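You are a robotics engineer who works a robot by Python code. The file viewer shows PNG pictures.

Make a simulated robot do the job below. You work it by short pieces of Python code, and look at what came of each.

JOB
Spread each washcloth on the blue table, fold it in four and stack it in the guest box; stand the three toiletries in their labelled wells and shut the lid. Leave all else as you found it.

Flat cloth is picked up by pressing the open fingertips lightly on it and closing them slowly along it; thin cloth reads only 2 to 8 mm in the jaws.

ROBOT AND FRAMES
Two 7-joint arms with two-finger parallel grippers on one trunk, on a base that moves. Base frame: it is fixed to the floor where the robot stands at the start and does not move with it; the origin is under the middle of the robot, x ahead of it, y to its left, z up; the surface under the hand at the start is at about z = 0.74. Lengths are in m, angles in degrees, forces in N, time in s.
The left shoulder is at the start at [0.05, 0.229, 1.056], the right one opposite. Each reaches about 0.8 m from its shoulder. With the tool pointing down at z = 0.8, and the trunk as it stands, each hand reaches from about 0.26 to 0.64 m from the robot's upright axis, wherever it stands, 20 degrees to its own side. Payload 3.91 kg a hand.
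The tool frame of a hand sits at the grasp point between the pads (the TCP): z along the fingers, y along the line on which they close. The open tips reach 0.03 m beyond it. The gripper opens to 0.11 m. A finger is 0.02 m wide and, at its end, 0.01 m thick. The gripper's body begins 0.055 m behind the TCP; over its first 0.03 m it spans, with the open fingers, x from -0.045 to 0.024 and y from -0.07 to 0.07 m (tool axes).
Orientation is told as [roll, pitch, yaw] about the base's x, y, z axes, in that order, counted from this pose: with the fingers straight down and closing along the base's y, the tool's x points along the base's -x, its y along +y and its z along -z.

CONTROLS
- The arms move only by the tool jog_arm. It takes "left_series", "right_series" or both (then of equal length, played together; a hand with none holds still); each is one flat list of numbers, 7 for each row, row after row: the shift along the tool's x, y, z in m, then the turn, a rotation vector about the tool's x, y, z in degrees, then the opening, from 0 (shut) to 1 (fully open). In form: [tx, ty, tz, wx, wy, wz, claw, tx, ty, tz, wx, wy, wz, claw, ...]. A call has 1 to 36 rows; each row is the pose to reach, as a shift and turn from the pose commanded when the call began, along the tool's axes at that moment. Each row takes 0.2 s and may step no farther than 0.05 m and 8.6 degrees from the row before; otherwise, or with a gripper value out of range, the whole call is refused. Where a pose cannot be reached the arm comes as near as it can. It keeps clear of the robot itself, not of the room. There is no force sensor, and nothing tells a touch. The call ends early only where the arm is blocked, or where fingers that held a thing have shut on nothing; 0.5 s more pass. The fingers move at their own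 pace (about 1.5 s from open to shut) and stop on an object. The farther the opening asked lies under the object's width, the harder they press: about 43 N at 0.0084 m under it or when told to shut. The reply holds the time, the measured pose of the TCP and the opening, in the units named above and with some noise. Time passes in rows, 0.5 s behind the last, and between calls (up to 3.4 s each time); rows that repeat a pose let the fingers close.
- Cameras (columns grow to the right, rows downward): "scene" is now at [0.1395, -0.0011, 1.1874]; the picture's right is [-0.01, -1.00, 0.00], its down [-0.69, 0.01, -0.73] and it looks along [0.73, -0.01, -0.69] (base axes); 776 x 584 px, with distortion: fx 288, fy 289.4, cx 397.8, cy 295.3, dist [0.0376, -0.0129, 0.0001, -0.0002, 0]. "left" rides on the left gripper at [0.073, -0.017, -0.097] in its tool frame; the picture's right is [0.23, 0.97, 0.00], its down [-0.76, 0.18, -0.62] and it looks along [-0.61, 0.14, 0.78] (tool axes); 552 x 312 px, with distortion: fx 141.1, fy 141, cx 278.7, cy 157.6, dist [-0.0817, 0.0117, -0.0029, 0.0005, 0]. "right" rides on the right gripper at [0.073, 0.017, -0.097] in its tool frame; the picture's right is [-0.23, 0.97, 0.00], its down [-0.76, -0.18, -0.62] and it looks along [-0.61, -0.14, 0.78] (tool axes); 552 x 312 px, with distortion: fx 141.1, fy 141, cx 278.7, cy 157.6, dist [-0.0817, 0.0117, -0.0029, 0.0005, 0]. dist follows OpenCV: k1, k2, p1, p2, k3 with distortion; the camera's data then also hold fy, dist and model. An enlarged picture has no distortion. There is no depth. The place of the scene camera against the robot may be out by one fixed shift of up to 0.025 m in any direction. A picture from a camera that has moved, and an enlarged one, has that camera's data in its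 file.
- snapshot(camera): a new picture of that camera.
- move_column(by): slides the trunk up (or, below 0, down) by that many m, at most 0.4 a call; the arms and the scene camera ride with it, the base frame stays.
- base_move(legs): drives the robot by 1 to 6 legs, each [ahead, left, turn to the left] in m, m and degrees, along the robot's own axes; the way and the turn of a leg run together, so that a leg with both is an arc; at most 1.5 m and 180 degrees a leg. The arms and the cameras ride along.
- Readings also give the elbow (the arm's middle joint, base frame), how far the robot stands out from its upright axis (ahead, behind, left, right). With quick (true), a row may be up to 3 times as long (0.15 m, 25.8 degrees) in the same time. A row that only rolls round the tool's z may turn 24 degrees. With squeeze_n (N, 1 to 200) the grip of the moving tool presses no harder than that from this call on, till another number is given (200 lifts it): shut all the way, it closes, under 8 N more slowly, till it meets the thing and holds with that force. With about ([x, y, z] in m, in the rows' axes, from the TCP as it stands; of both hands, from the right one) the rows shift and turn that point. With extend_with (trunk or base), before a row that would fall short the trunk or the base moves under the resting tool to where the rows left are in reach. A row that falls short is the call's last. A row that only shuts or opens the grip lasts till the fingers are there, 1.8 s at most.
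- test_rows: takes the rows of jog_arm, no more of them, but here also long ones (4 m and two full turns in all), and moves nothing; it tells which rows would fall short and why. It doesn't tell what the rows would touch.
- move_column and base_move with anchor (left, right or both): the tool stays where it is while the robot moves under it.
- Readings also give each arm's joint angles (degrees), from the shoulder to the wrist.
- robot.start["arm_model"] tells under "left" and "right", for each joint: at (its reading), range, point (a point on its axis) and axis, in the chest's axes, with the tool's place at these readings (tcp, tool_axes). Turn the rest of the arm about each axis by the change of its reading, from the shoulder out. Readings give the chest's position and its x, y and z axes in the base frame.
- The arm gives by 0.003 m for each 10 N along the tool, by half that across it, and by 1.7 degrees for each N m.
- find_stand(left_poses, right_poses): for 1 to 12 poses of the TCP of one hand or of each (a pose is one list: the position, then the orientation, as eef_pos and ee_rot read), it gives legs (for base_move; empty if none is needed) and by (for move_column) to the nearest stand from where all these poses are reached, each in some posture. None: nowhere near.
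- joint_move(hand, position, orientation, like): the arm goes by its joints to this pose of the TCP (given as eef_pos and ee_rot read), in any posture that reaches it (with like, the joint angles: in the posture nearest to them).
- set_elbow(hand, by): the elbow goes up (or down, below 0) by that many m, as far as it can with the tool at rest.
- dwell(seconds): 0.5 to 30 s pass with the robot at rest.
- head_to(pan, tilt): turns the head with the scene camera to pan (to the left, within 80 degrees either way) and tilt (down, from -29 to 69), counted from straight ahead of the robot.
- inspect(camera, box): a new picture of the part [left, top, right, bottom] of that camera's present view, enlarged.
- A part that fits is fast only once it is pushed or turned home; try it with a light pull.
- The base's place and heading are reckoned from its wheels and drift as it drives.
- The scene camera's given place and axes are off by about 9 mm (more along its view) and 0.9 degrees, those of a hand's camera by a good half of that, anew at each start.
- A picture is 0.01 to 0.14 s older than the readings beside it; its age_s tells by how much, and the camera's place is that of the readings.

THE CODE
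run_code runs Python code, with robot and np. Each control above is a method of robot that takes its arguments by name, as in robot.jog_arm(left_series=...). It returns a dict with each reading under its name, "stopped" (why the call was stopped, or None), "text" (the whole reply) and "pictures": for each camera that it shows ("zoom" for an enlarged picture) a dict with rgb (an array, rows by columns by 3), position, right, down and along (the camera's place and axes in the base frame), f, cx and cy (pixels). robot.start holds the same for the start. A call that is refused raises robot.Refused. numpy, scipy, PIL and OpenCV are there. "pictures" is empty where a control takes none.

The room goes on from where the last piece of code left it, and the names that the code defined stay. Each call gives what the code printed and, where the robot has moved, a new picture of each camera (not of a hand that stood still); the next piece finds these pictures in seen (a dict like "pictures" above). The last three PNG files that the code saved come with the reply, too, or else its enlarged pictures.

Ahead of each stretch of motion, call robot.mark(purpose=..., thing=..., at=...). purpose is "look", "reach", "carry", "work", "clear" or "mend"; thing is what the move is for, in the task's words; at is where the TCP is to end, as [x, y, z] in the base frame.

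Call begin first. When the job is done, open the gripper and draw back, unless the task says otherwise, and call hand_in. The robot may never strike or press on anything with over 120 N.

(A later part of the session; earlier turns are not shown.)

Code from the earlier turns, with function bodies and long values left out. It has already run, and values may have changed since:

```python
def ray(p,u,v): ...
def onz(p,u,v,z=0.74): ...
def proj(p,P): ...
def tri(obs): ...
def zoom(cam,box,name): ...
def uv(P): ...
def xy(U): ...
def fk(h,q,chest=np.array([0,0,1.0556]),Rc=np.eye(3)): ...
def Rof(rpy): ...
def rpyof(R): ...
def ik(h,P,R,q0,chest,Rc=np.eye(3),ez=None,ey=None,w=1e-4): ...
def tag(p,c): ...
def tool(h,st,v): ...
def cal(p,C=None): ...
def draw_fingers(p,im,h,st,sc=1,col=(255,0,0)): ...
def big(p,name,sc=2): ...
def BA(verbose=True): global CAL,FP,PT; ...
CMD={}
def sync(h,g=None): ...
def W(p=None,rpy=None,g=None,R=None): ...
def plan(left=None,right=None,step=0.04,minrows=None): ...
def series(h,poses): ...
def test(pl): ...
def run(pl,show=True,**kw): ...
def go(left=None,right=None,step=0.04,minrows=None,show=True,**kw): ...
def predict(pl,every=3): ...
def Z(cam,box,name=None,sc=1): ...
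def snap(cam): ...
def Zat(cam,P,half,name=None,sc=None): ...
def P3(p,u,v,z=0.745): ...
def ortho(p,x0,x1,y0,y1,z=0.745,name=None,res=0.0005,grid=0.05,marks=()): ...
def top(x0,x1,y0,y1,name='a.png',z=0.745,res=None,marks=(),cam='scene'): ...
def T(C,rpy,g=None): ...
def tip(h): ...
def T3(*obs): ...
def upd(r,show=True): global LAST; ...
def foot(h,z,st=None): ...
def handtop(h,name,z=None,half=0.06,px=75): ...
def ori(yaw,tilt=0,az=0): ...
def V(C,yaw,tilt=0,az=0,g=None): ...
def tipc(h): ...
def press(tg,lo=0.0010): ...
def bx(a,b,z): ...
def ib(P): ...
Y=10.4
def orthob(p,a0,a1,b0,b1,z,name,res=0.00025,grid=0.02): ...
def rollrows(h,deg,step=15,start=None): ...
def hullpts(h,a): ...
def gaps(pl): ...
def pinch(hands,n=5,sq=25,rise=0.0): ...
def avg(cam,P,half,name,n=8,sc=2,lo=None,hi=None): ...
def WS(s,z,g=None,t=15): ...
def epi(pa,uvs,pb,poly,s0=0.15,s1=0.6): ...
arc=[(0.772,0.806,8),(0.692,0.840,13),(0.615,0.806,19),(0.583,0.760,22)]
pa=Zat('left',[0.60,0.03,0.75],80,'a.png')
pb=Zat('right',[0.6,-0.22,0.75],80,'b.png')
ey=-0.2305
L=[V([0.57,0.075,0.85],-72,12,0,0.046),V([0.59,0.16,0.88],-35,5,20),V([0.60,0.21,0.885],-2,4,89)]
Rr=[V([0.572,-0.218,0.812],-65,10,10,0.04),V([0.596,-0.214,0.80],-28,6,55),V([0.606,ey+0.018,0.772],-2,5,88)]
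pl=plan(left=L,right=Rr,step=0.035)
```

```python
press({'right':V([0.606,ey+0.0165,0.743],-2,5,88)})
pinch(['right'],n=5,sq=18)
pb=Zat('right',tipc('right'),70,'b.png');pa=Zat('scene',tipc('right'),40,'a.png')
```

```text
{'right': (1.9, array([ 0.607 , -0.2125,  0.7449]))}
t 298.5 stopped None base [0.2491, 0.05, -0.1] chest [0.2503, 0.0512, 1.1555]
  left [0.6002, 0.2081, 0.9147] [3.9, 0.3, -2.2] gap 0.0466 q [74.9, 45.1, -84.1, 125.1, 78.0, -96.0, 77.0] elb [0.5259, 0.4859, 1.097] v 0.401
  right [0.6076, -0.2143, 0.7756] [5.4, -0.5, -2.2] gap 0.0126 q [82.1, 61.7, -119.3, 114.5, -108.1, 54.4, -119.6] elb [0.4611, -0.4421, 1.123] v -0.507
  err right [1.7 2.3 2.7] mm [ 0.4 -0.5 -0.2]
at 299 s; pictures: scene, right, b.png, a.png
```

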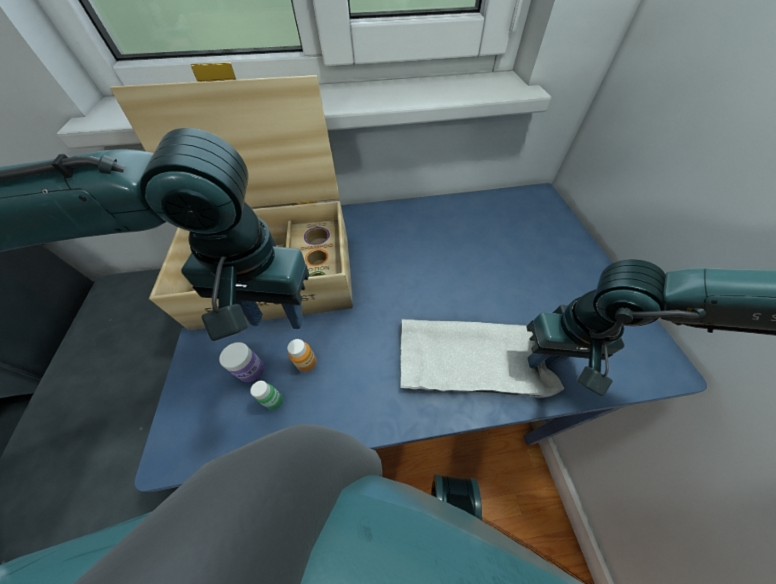

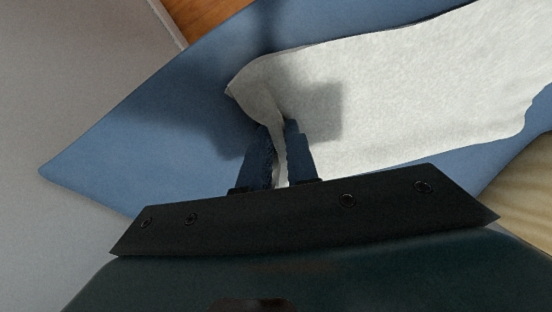

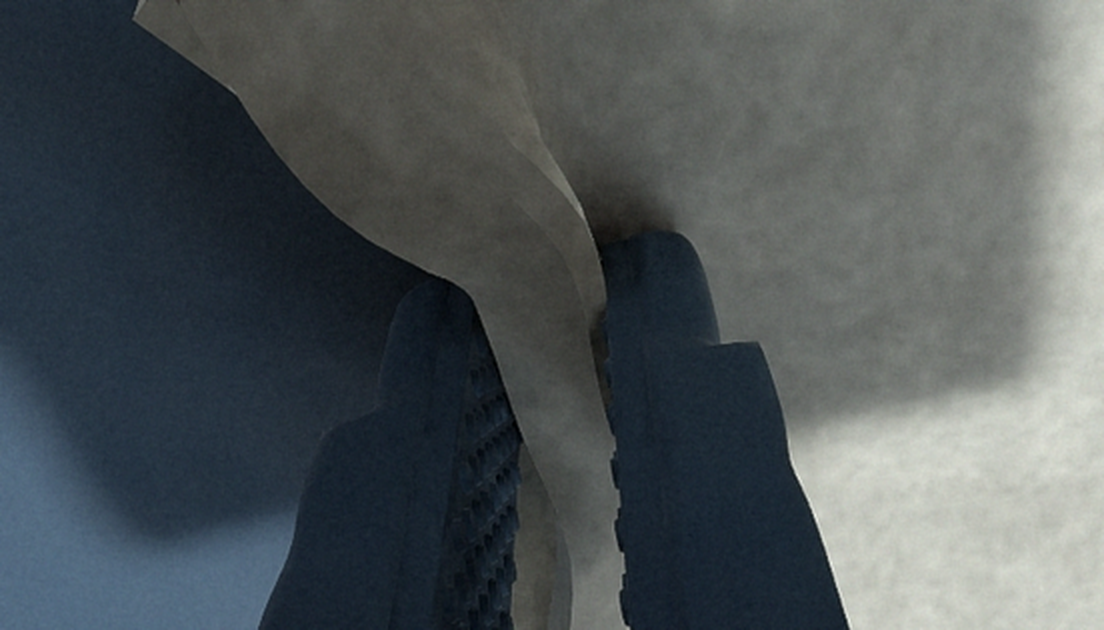

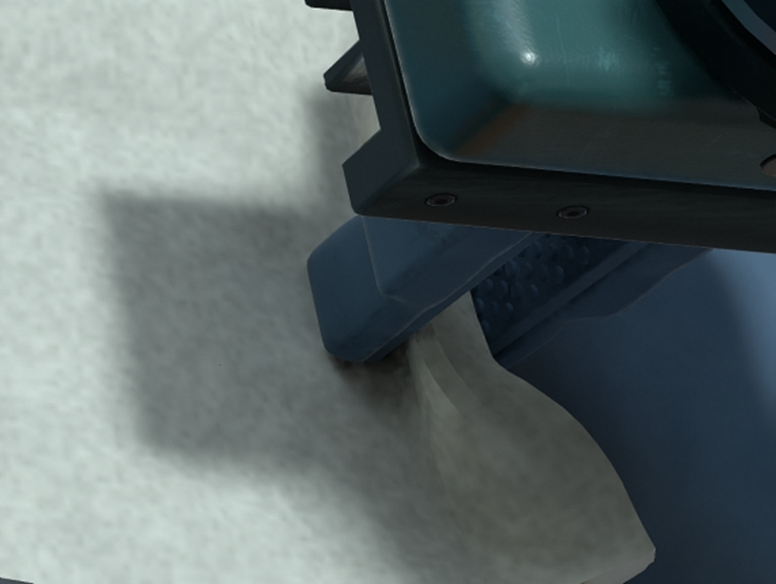

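```python
q=top(0.48,0.80,-0.26,0.08,'c.png',z=0.752)
g=q;yl=0.031
Rr=[V([0.607,-0.185,0.805],-2,0,88),V([0.610,-0.105,0.846],-2,6,-92),V([0.613,-0.025,0.813],-2,12,-92),V([0.614,yl-0.022,0.767],-2,16,-92)]
pl=plan(right=Rr,step=[0.025,0.03,0.03,0.02]);test(pl);predict(pl,4)
pl['left']=[dict(CMD['left'])]*len(pl['right']);gaps(pl);del pl['left']
```

```text
13 rows: every row is in reach
right 3 [ 0.608 -0.169  0.849] [  91.   55. -115.  122. -104.   71. -108.] e0.000 [ 0.496 -0.419  1.151] v-0.490
right 7 [ 0.611 -0.073  0.87 ] [  92.   33. -111.  117.  -99.   79.  -92.] e0.000 [ 0.572 -0.328  1.157] v-0.411
right 11 [0.614 0.01  0.808] [  83.   10. -114.   99. -100.   82.  -86.] e0.000 [ 0.606 -0.216  1.113] v-0.305
right 12 [0.614 0.017 0.796] [  82.    8. -114.   96. -100.   82.  -86.] e0.000 [ 0.606 -0.203  1.105] v-0.292
min gap 0.035 tip dist [0.435 0.419 0.403 0.385 0.364 0.341 0.318 0.291 0.264 0.246 0.238 0.234 0.233]
at 299 s; pictures: scene, c.png
```

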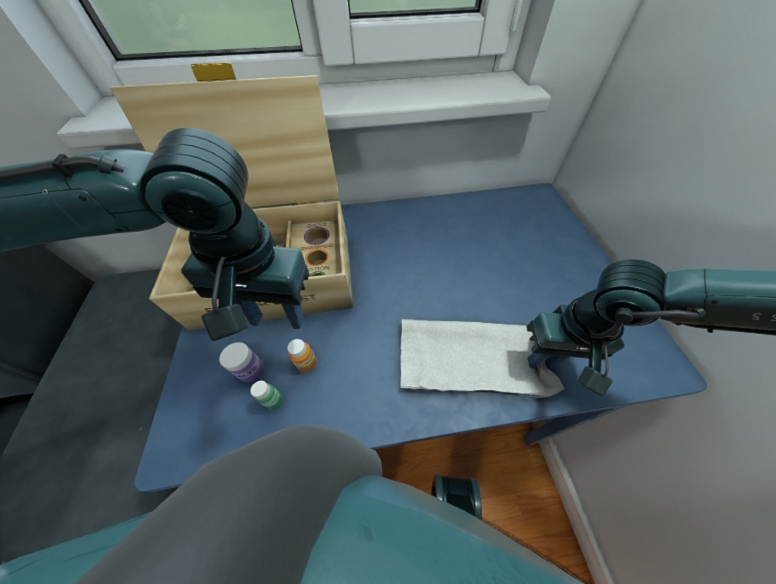

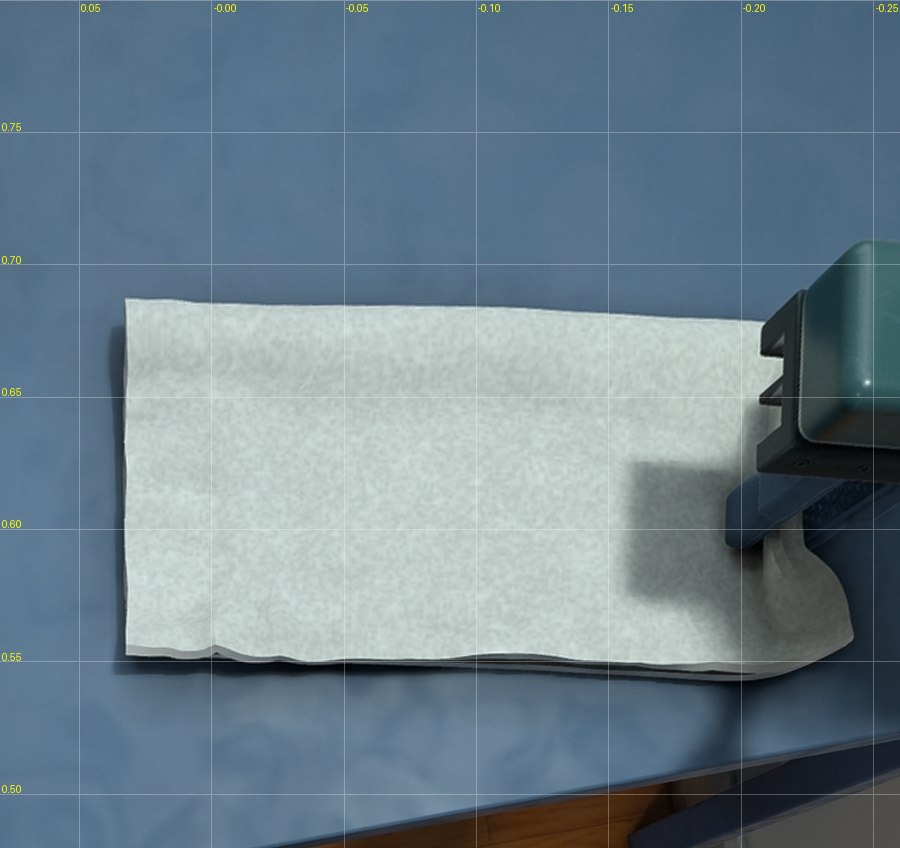

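```python
Rr[-1]=V([0.612,0.011,0.767],-2,15,-92)
robot.mark(purpose='work',thing='white washcloth: second fold',at=Rr[-1]['p'].round(3).tolist())
go(right=Rr,step=[0.025,0.03,0.03,0.02])
pb=Zat('right',tipc('right'),110,'b.png');pa=Zat('left',[0.615,0.0,0.755],60,'a.png')
```

```text
t 301.6 stopped None base [0.2491, 0.05, -0.1] chest [0.2509, 0.0509, 1.1543]
  left [0.6006, 0.2077, 0.9147] [4.0, 0.3, -2.2] gap 0.0466 q [75.1, 45.1, -84.0, 125.2, 78.1, -96.1, 77.0] elb [0.526, 0.4858, 1.0961] v 0.401
  right [0.6143, 0.0196, 0.7945] [-15.1, -0.1, -2.3] gap 0.012 q [82.1, 8.2, -114.2, 96.1, -100.3, 81.1, -85.9] elb [0.6071, -0.2039, 1.104] v -0.293
  err right [ 2.   0.8 -1.5] mm [-0.1 -0.1 -0.3]
at 302 s; pictures: scene, right, b.png, a.png
```

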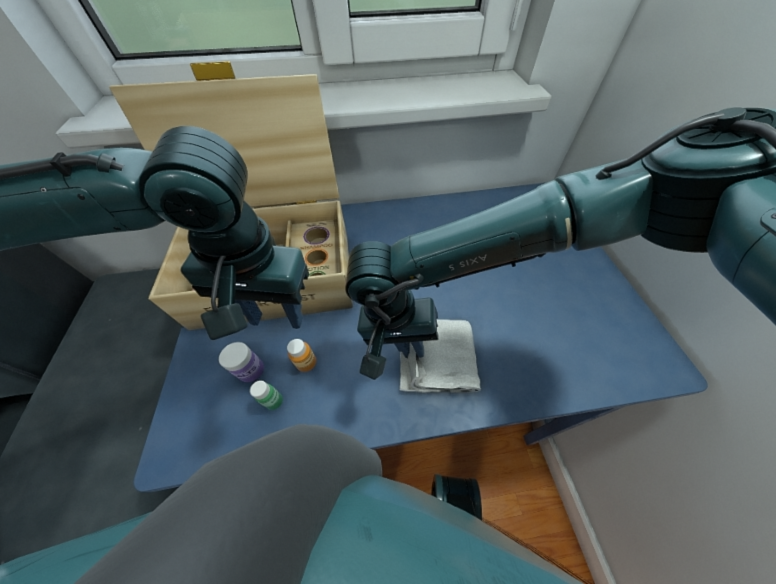

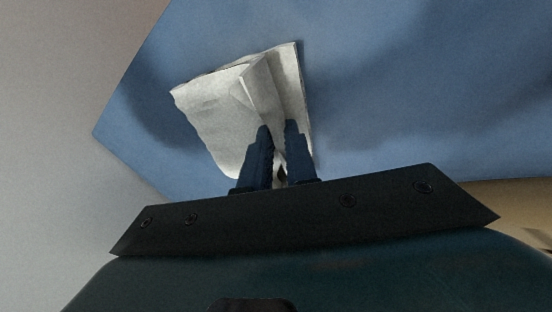

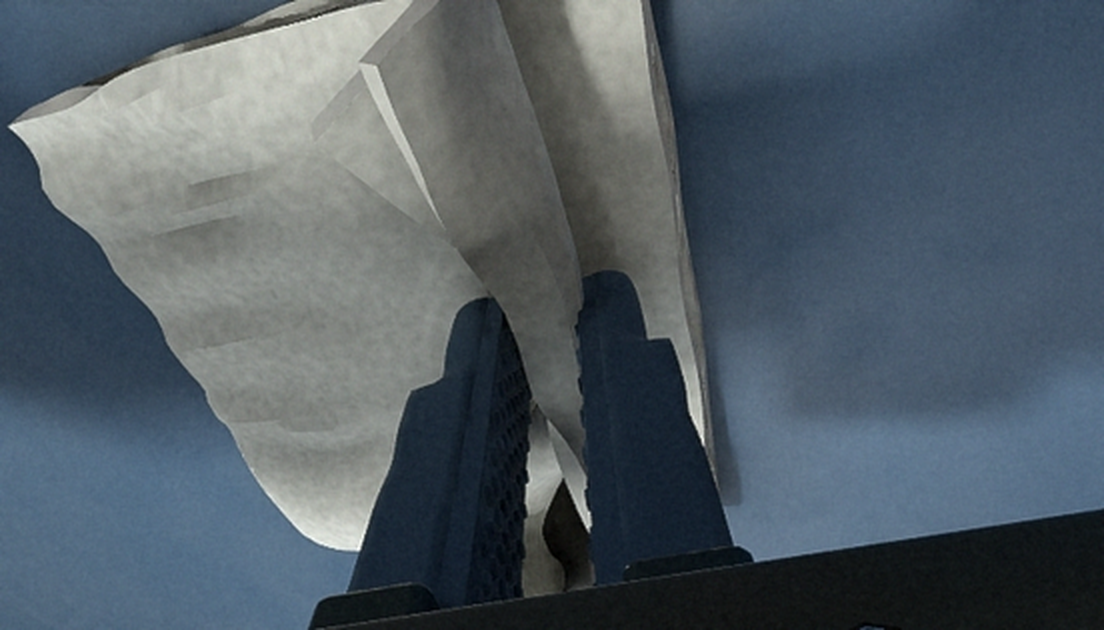

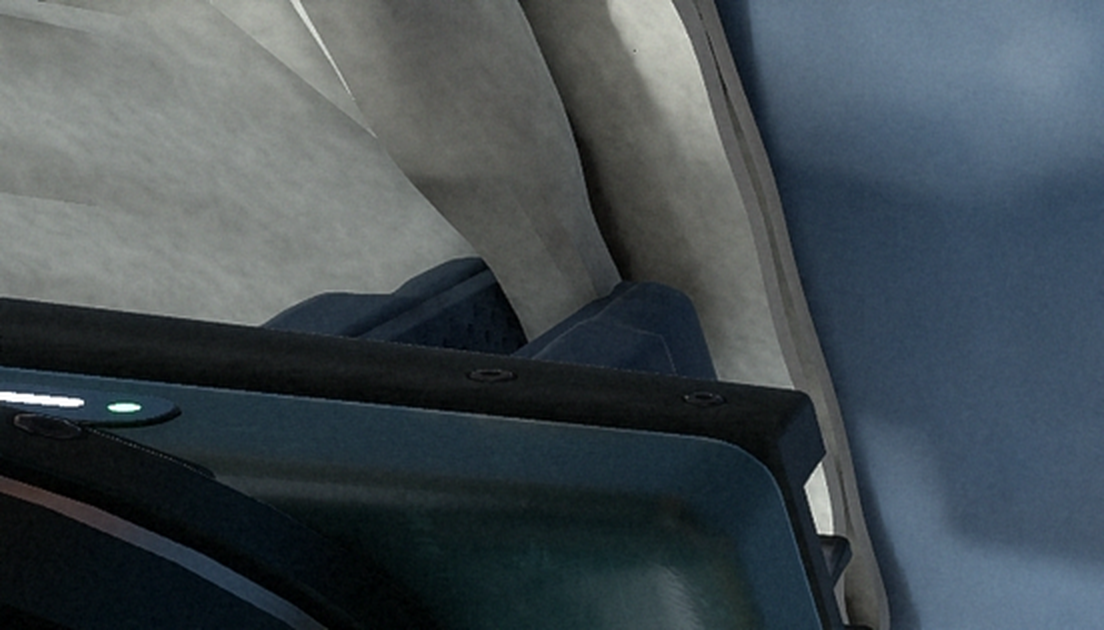

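```python
q=top(0.50,0.74,-0.16,0.08,'c.png',z=0.752)
robot.mark(purpose='clear',thing='white washcloth',at=[0.61,0.02,0.84])
Rr=[V([0.612,0.017,0.768],-2,15,-92,0.04),V([0.612,0.024,0.771],-2,15,-92),V([0.612,0.024,0.812],-2,10,-92)]
go(right=Rr,step=[0.004,0.004,0.025])
pb=Zat('right',[0.61,-0.03,0.755],120,'b.png');pa=Zat('left',[0.615,0.0,0.755],70,'a.png')
```

```text
t 303.2 stopped None base [0.2491, 0.05, -0.1] chest [0.2508, 0.0509, 1.1542]
  left [0.6006, 0.2078, 0.9146] [3.9, 0.3, -2.2] gap 0.0466 q [75.1, 45.1, -84.0, 125.2, 78.1, -96.1, 77.0] elb [0.526, 0.4858, 1.0961] v 0.401
  right [0.6141, 0.0302, 0.8404] [-10.1, -0.3, -2.2] gap 0.04 q [86.1, 11.3, -109.4, 101.9, -97.7, 81.3, -85.3] elb [0.608, -0.2199, 1.1269] v -0.309
  err right [ 1.9  1.  -1.1] mm [-0.1 -0.3 -0.2]
at 303 s; pictures: scene, right, c.png, b.png, a.png
```

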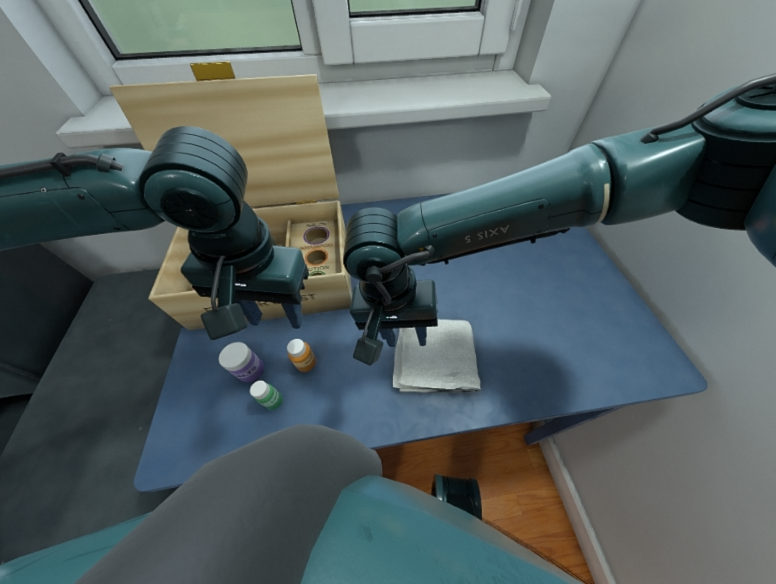

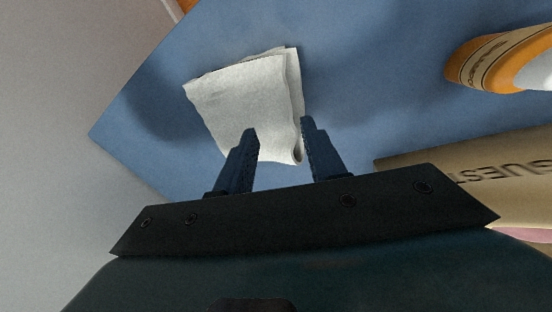

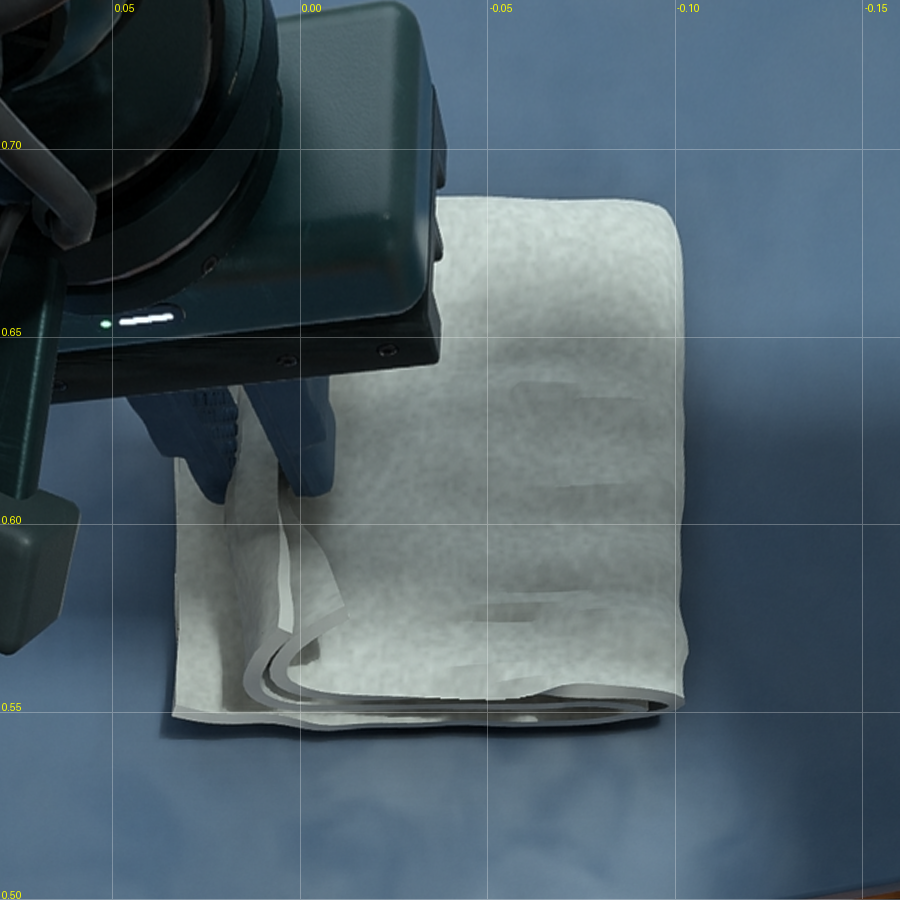

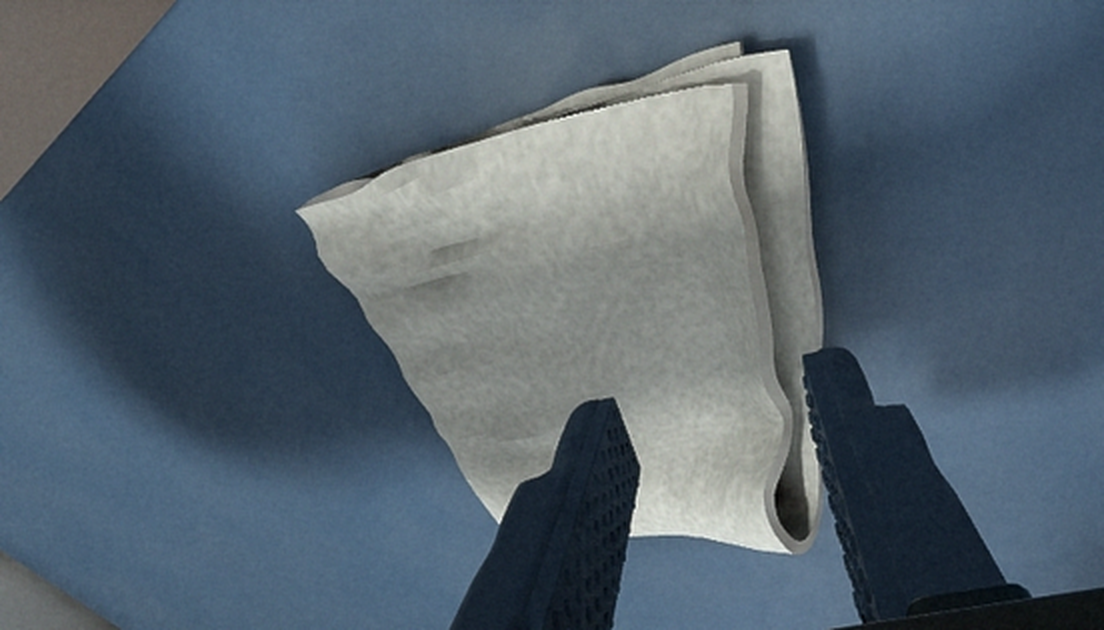

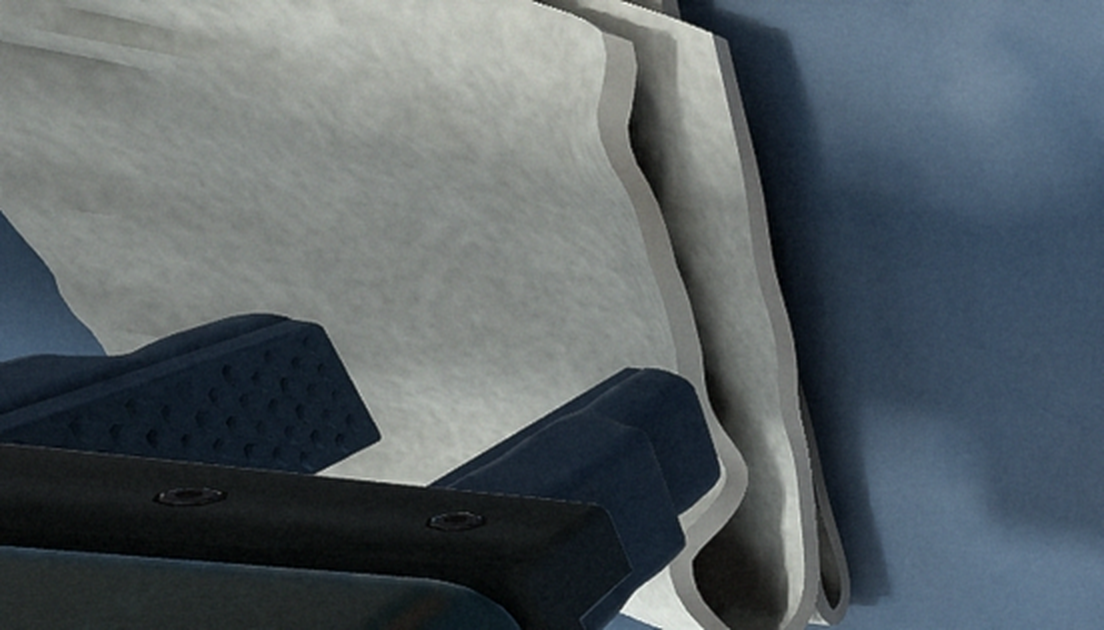

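```python
sy=-0.099
Rr=[V([0.625,-0.04,0.85],-2,4,-92),V([0.655,-0.18,0.875],-6,0,-92),V([0.685,-0.30,0.875],-10,8,-70)]
L=[V([0.604,0.18,0.885],-2,4,89),V([0.61,0.04,0.86],-1,6,89),V([0.614,-0.06,0.82],-1,8,89)]
L2=[V([0.614,sy+0.019,0.785],-1,8,89)]
pl=plan(left=L+L2,right=Rr,step=[0.04,0.045,0.04,0.025]);test(pl);gaps(pl);predict(pl,3)
```

```text
12 rows: every row is in reach
min gap 0.065 tip dist [0.21  0.224 0.23  0.228 0.224 0.225 0.234 0.248 0.258 0.256 0.25  0.248]
left 2 [0.606 0.15  0.912] [ 75.  33. -85. 120.  78. -98.  84.] e0.000 [0.562 0.433 1.088] v0.343
left 5 [0.61  0.037 0.89 ] [ 74.  11. -88. 103.  75. -98.  90.] e0.000 [0.598 0.317 1.072] v0.223
left 8 [ 0.614 -0.046  0.862] [ 73.  -6. -91.  83.  72. -97.  89.] e0.000 [0.593 0.228 1.062] v0.136
left 11 [ 0.614 -0.084  0.815] [ 68. -14. -95.  70.  69. -92.  85.] e0.000 [0.575 0.185 1.043] v0.096
right 2 [ 0.632 -0.073  0.889] [  92.   36. -107.  116.  -96.   78.  -98.] e0.000 [ 0.562 -0.347  1.158] v-0.428
right 5 [ 0.655 -0.18   0.905] [  95.   56. -107.  116.  -93.   77. -114.] e0.000 [ 0.492 -0.423  1.165] v-0.492
right 8 [ 0.68  -0.284  0.905] [  97.   65. -110.  109.  -98.   79. -125.] e0.000 [ 0.449 -0.451  1.165] v-0.514
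right 11 [ 0.684 -0.296  0.905] [  97.   66. -110.  108.  -99.   79. -126.] e0.000 [ 0.446 -0.453  1.165] v-0.515
at 303 s; pictures: scene
```

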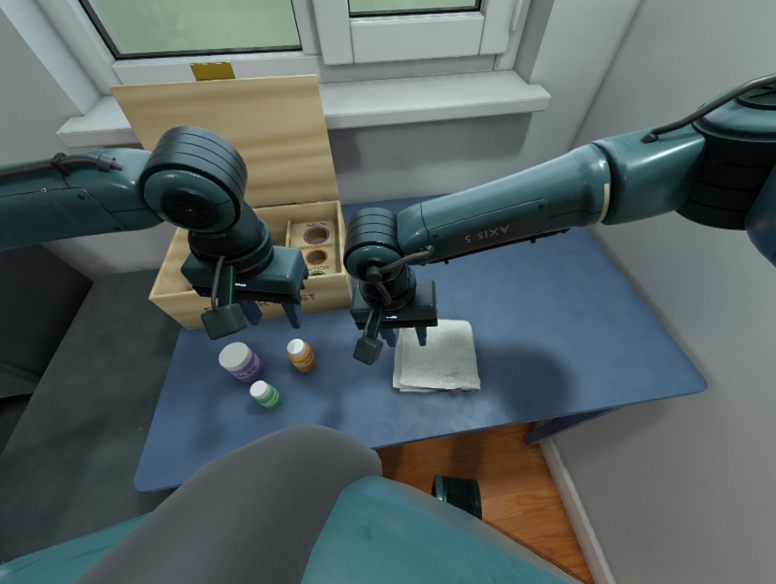

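```python
robot.mark(purpose='reach',thing='folded white washcloth',at=[0.614,-0.084,0.774])
run(pl);handtop('left','a.png',z=0.756);q=top(0.50,0.74,-0.16,0.08,'c.png',z=0.755)
```

```text
t 306.0 stopped None base [0.2491, 0.05, -0.1] chest [0.2509, 0.0508, 1.1558]
  left [0.6139, -0.0846, 0.8143] [7.8, 0.1, -0.8] gap 0.0466 q [67.6, -14.2, -94.3, 69.6, 68.5, -91.7, 84.9] elb [0.573, 0.1849, 1.0422] v 0.096
  right [0.6837, -0.2959, 0.9049] [-7.0, -4.3, -10.0] gap 0.04 q [97.7, 65.6, -111.2, 108.5, -99.3, 78.6, -125.5] elb [0.4459, -0.453, 1.168] v -0.515
  err left [-0.  -0.4 -0.4] mm [-0.2  0.1  0.2]
  err right [0.1 0.2 0.2] mm [-0.1 -0.3 -0.2]
at 306 s; pictures: scene, right, left, a.png, c.png
```

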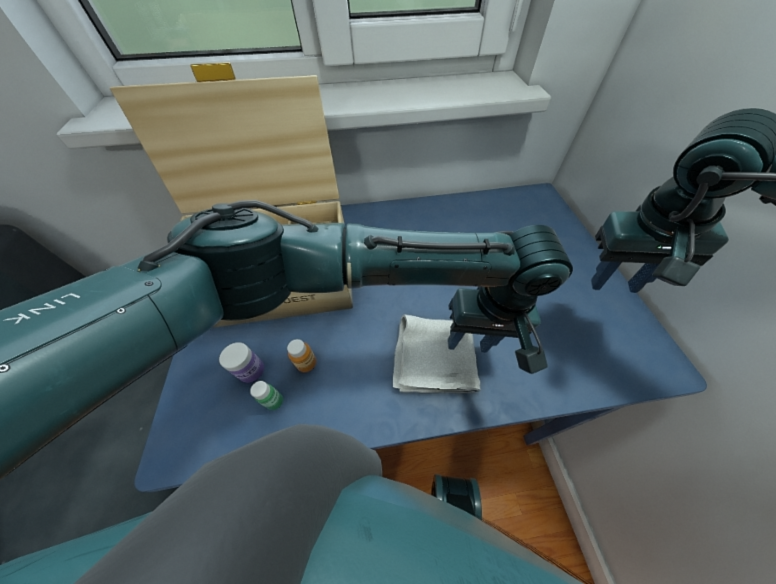

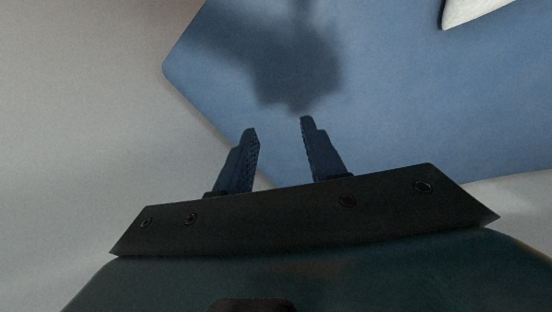

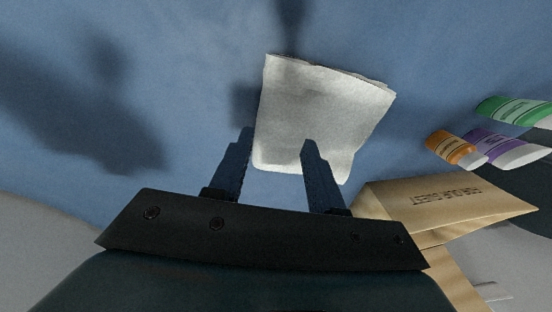

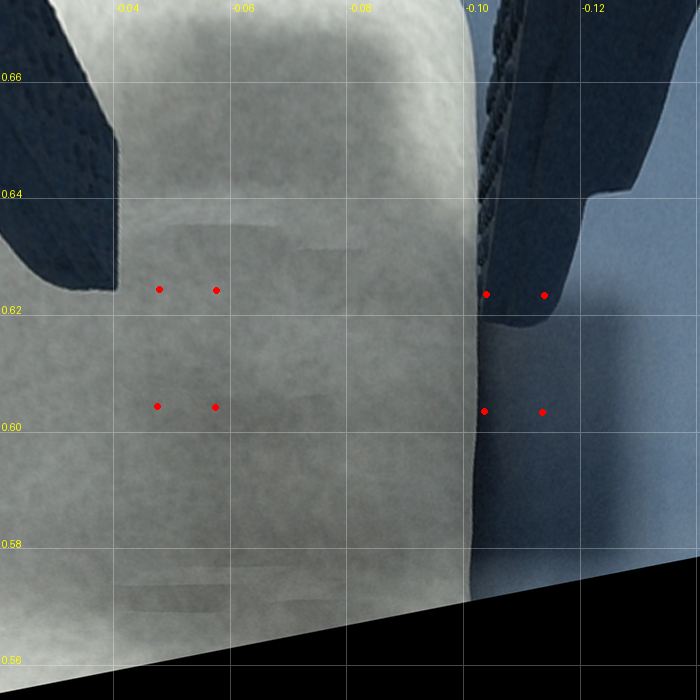

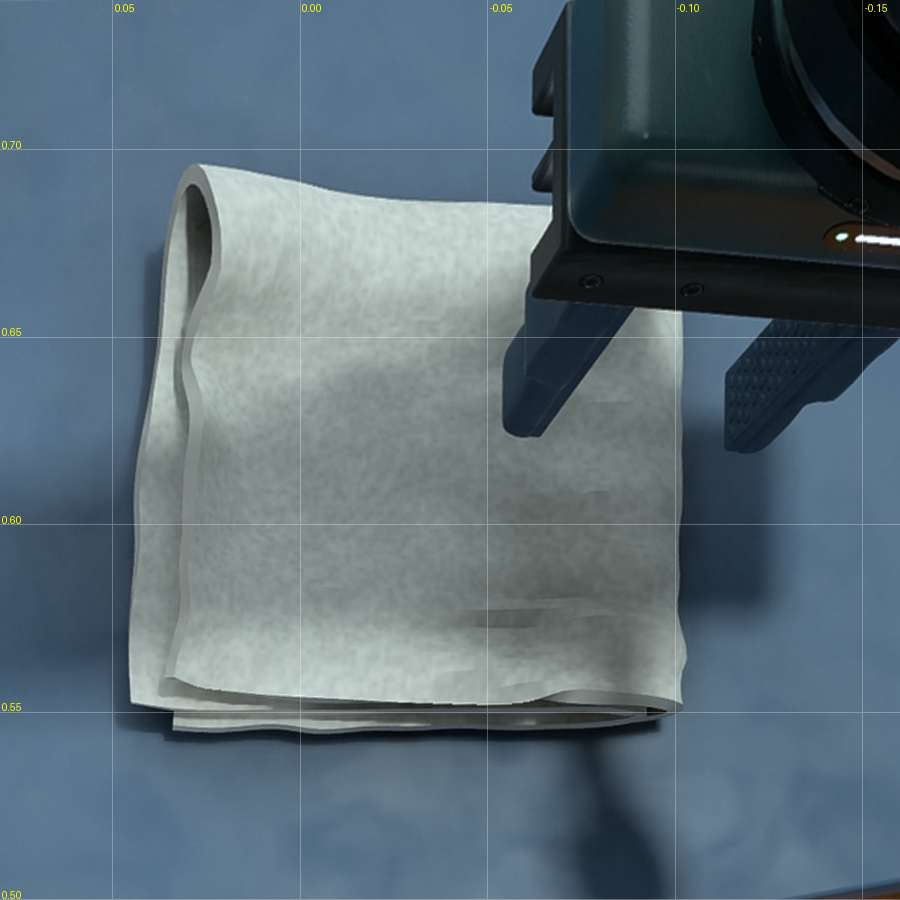

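```python
press({'left':V([0.614,-0.0825,0.744],-1,8,89)})
pinch(['left'],n=5,sq=10)
pa=Zat('left',tipc('left'),90,'a.png');pb=Zat('scene',[0.60,-0.06,0.76],50,'b.png')
```

```text
{'left': (2.7, array([ 0.6143, -0.0822,  0.7467]))}
t 310.7 stopped None base [0.2491, 0.05, -0.1] chest [0.2503, 0.051, 1.1559]
  left [0.6142, -0.0875, 0.7772] [8.2, -0.2, -1.3] gap 0.0198 q [64.7, -16.2, -97.9, 63.9, 66.9, -87.4, 82.7] elb [0.564, 0.175, 1.0279] v 0.088
  right [0.6832, -0.2955, 0.9052] [-7.0, -4.4, -9.9] gap 0.04 q [97.7, 65.6, -111.1, 108.5, -99.3, 78.6, -125.4] elb [0.4459, -0.452, 1.1682] v -0.514
  err left [ 0.3 -0.8  3.5] mm [ 0.2 -0.2 -0.3]
at 311 s; pictures: scene, left, a.png, b.png
```

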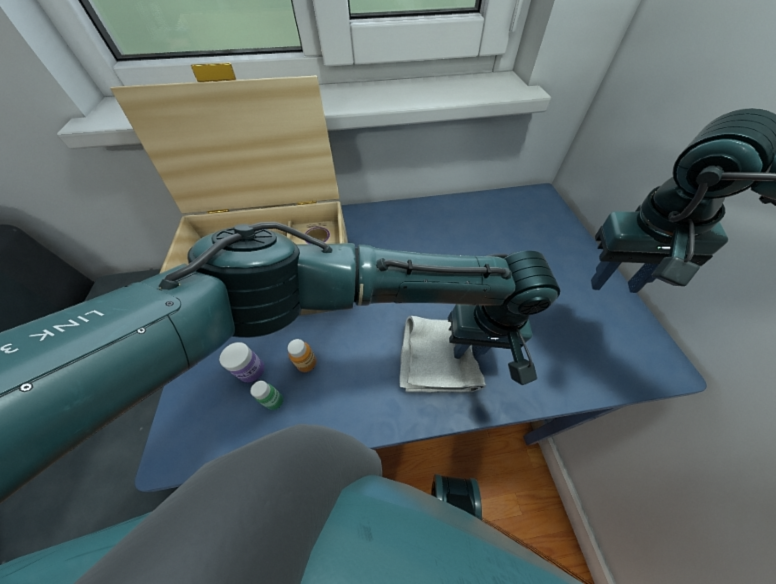

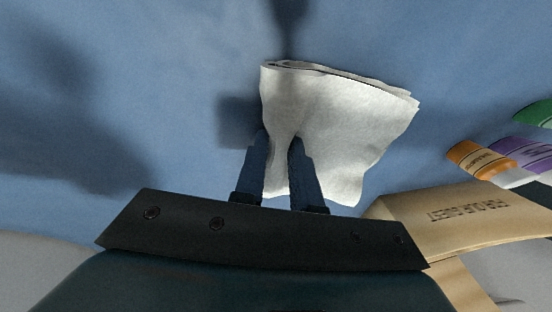

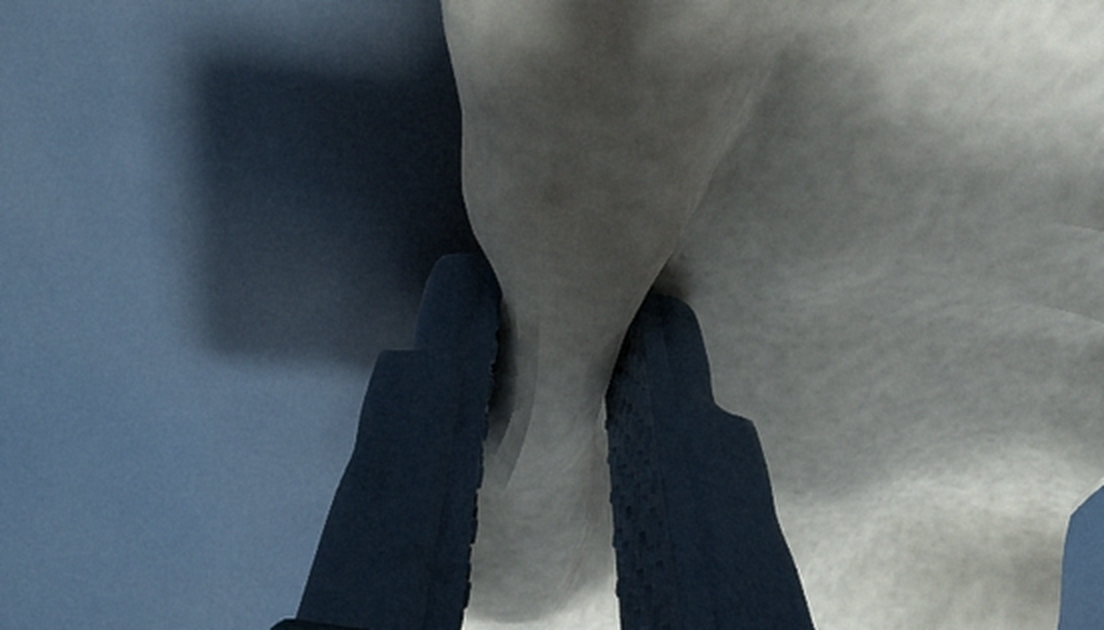

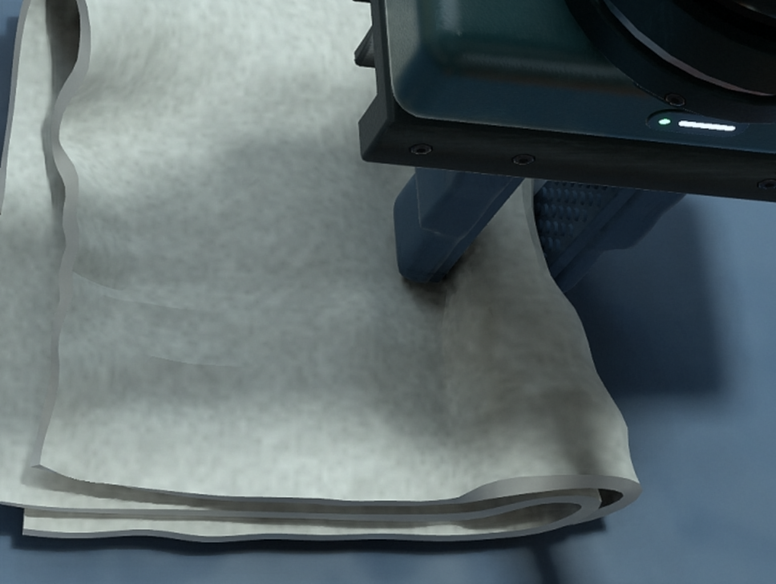

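```python
L=[V([0.614,-0.072,0.80],-1,6,89),V([0.617,-0.025,0.885],0,3,89),V([0.66,0.07,0.985],3,0,89),V(bx(0.06,0.12,1.01),7,0,89),V(bx(0.105,0.29,1.005),Y,0,89),V(bx(0.11,0.375,0.975),Y,0,89),V(bx(0.11,0.385,0.93),Y,0,89)]
pl=plan(left=L,step=[0.02,0.03,0.04,0.04,0.04,0.03,0.02]);test(pl);predict(pl,4)
robot.mark(purpose='carry',thing='folded white washcloth',at=V(bx(0.11,0.175,0.803),Y)['p'].round(3).tolist())
run(pl)
pa=Zat('left',tipc('left')-[0,0,0.05],150,'a.png');pb=Zat('scene',bx(0.1,0.25,0.83),110,'b.png')
```

```text
29 rows: every row is in reach
left 3 [ 0.614 -0.067  0.85 ] [ 71.  -9. -91.  79.  71. -93.  88.] e0.000 [0.587 0.214 1.056] v0.123
left 7 [ 0.622 -0.008  0.942] [  78.    4.  -82.   96.   79. -100.   91.] e0.000 [0.604 0.283 1.093] v0.189
left 11 [0.675 0.098 1.022] [  84.   21.  -72.  101.   87. -106.   81.] e0.000 [0.594 0.376 1.13 ] v0.282
left 15 [0.749 0.228 1.039] [  85.   36.  -70.   91.   86. -107.   60.] e0.000 [0.562 0.447 1.142] v0.356
left 19 [0.768 0.373 1.038] [  85.   50.  -69.   83.   85. -107.   41.] e0.000 [0.512 0.506 1.145] v0.423
left 23 [0.766 0.49  1.024] [  84.   59.  -70.   73.   82. -104.   23.] e0.000 [0.477 0.535 1.145] v0.457
left 27 [0.759 0.53  0.972] [ 79.  62. -71.  70.  82. -97.  17.] e0.000 [0.461 0.545 1.13 ] v0.469
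left 28 [0.759 0.531 0.96 ] [ 77.  62. -71.  70.  82. -95.  17.] e0.000 [0.459 0.545 1.126] v0.469
t 316.9 stopped None base [0.2491, 0.05, -0.1] chest [0.2508, 0.0509, 1.154]
  left [0.7591, 0.5314, 0.9586] [0.1, 0.1, 10.4] gap 0.0104 q [82.5, 62.6, -79.3, 69.8, 85.3, -92.7, 17.1] elb [0.46, 0.546, 1.137] v 0.470
  right [0.6837, -0.2956, 0.9046] [-7.0, -4.3, -9.9] gap 0.04 q [97.8, 65.6, -111.1, 108.5, -99.2, 78.8, -125.5] elb [0.4459, -0.453, 1.1668] v -0.515
  err left [ 0.3 -0.  -1.4] mm [ 0.1  0.1 -0. ]
at 317 s; pictures: scene, left, a.png, b.png
```

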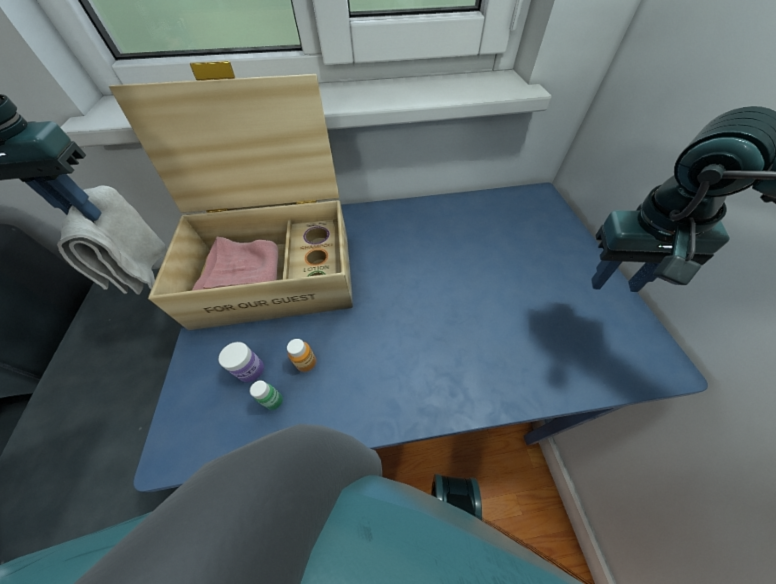

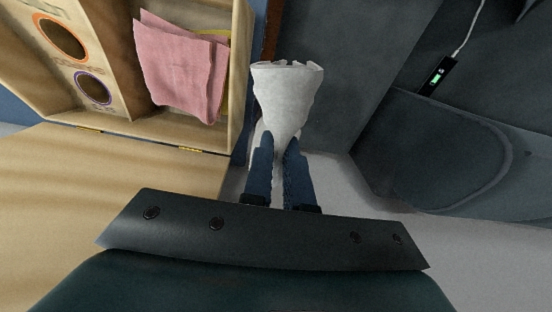

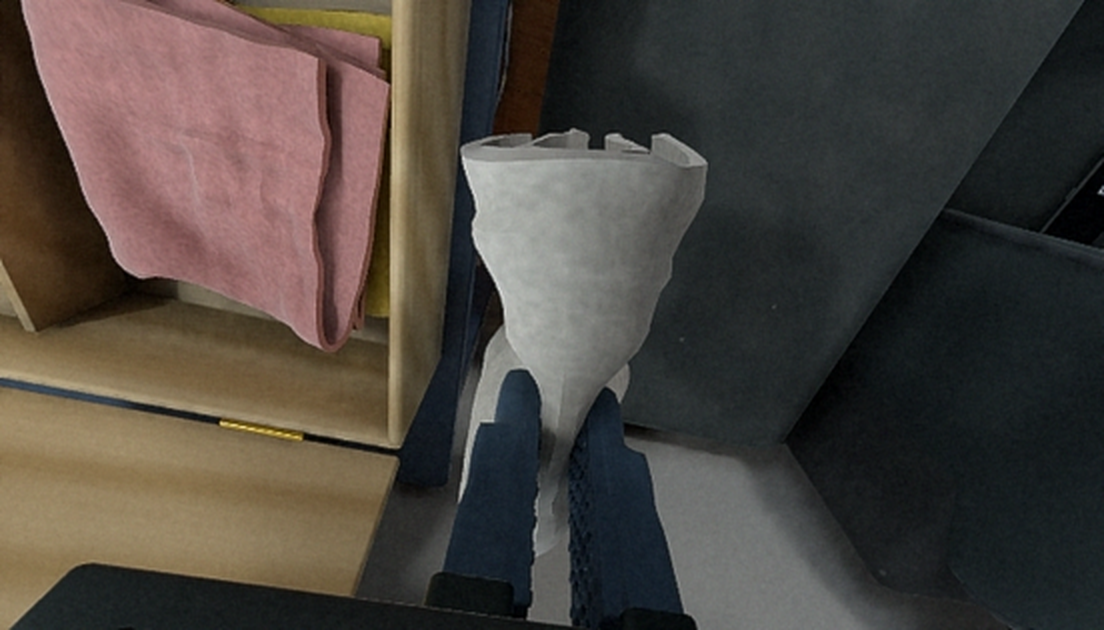

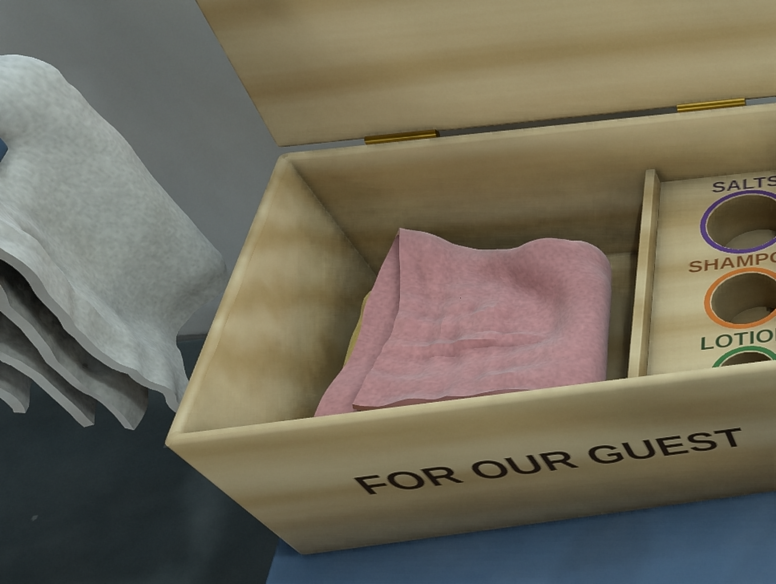

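```python
L=[V(bx(0.11,0.305,0.897),Y),V(bx(0.11,0.237,0.858),Y),V(bx(0.11,0.197,0.824),Y),V(bx(0.11,0.175,0.805),Y)]
pl=plan(left=L,step=[0.025,0.022,0.018,0.012]);test(pl)
run(pl)
pa=Zat('left',bx(0.11,0.24,0.80),150,'a.png');pb=Zat('scene',bx(0.1,0.22,0.81),90,'b.png')
```

```text
14 rows: every row is in reach
t 320.7 stopped None base [0.2491, 0.05, -0.1] chest [0.2508, 0.051, 1.1551]
  left [0.797, 0.3241, 0.8338] [0.2, 0.1, 10.5] gap 0.0102 q [72.5, 40.3, -85.4, 72.4, 79.3, -79.8, 43.0] elb [0.5389, 0.4649, 1.082] v 0.378
  right [0.6837, -0.2956, 0.9046] [-7.0, -4.3, -9.9] gap 0.04 q [97.7, 65.6, -111.1, 108.5, -99.3, 78.7, -125.5] elb [0.4461, -0.4521, 1.167] v -0.514
  err left [ 0.3 -0.8 -1.2] mm [0.2 0.1 0.1]
at 321 s; pictures: scene, left, a.png, b.png
```

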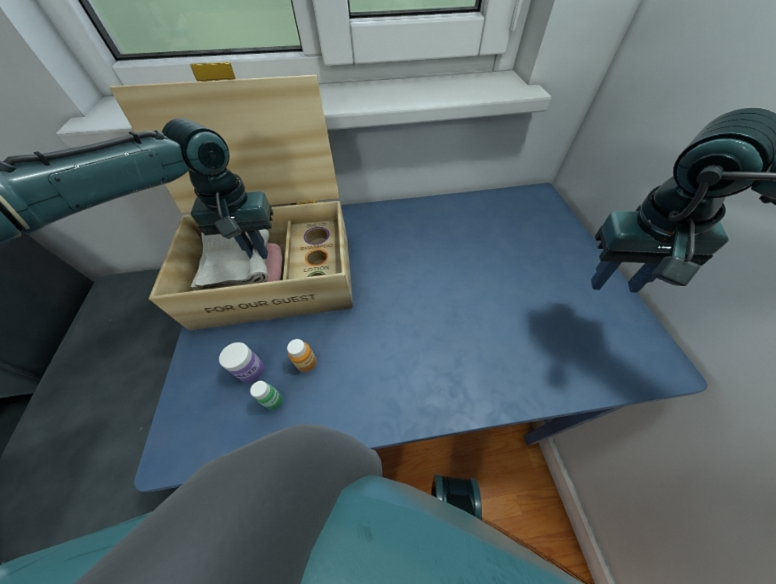

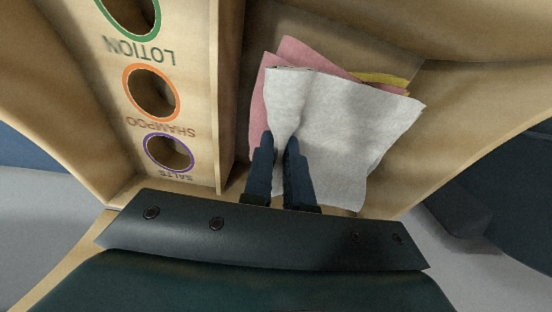

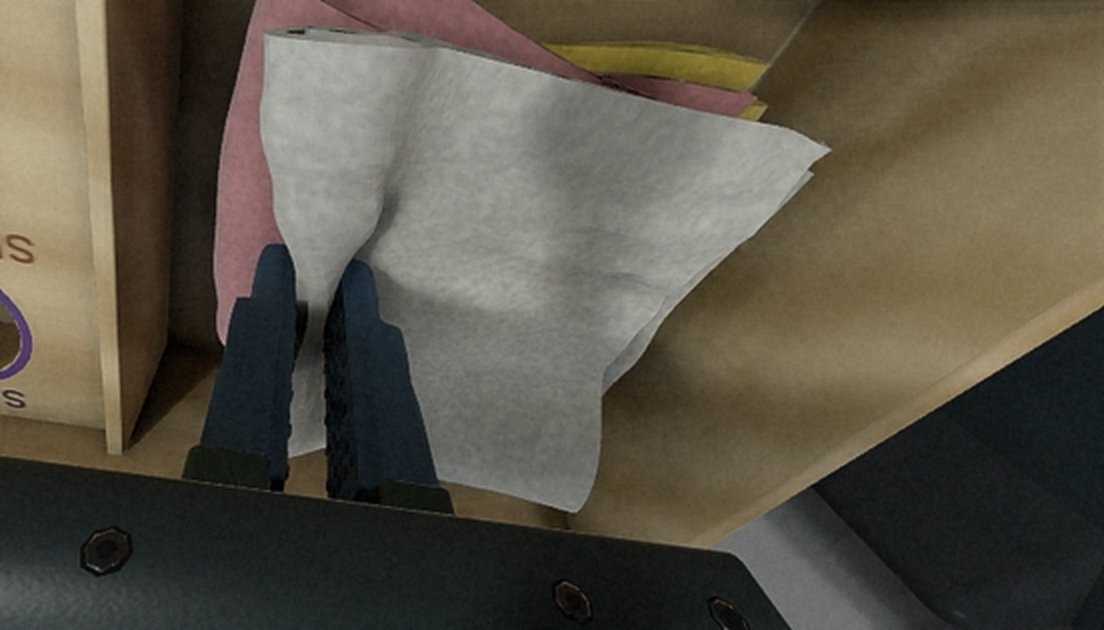

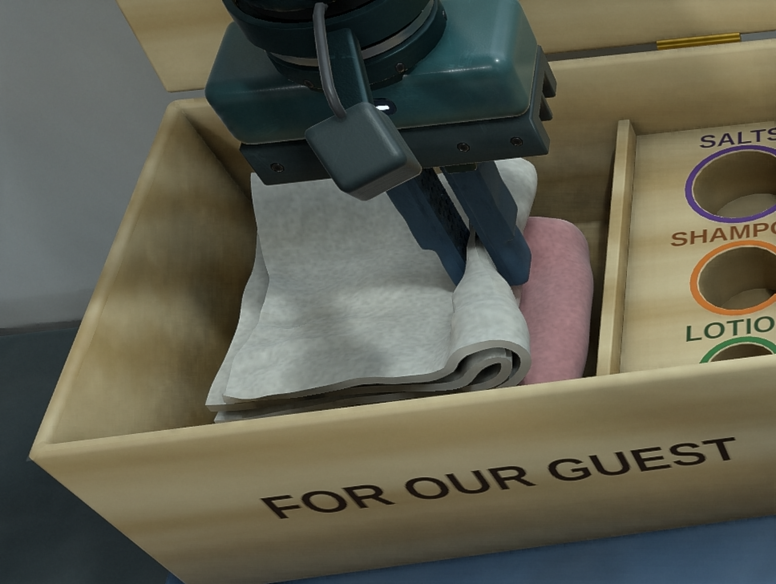

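```python
wl1=snap('left');wz1=Z('left',[60,0,260,200],'a.png',1)
go(left=[V(bx(0.11,0.169,0.797),Y)],step=0.01,show=False)
robot.mark(purpose='clear',thing='folded white washcloth',at=V(bx(0.10,0.17,0.885),Y)['p'].round(3).tolist())
go(left=[W(g=0.042),V(bx(0.11,0.169,0.80),Y),V(bx(0.105,0.168,0.845),Y),V(bx(0.09,0.16,0.89),Y)],step=[0.01,0.003,0.025,0.03])
wl2=snap('left');big(wl2,'b.png',2);pb=Zat('scene',bx(0.1,0.18,0.81),100,'c.png')
```

```text
t 323.7 stopped None base [0.2491, 0.05, -0.1] chest [0.2508, 0.0509, 1.1551]
  left [0.7796, 0.3063, 0.9197] [0.2, 0.1, 10.5] gap 0.0422 q [80.0, 43.7, -82.9, 83.3, 82.7, -89.5, 49.7] elb [0.535, 0.48, 1.1161] v 0.394
  right [0.6837, -0.2956, 0.9046] [-7.0, -4.3, -9.9] gap 0.04 q [97.7, 65.6, -111.1, 108.5, -99.3, 78.7, -125.5] elb [0.4459, -0.452, 1.1679] v -0.514
  err left [-0.1 -0.2 -0.3] mm [0.2 0.1 0.1]
at 324 s; pictures: scene, left, a.png, b.png, c.png
```

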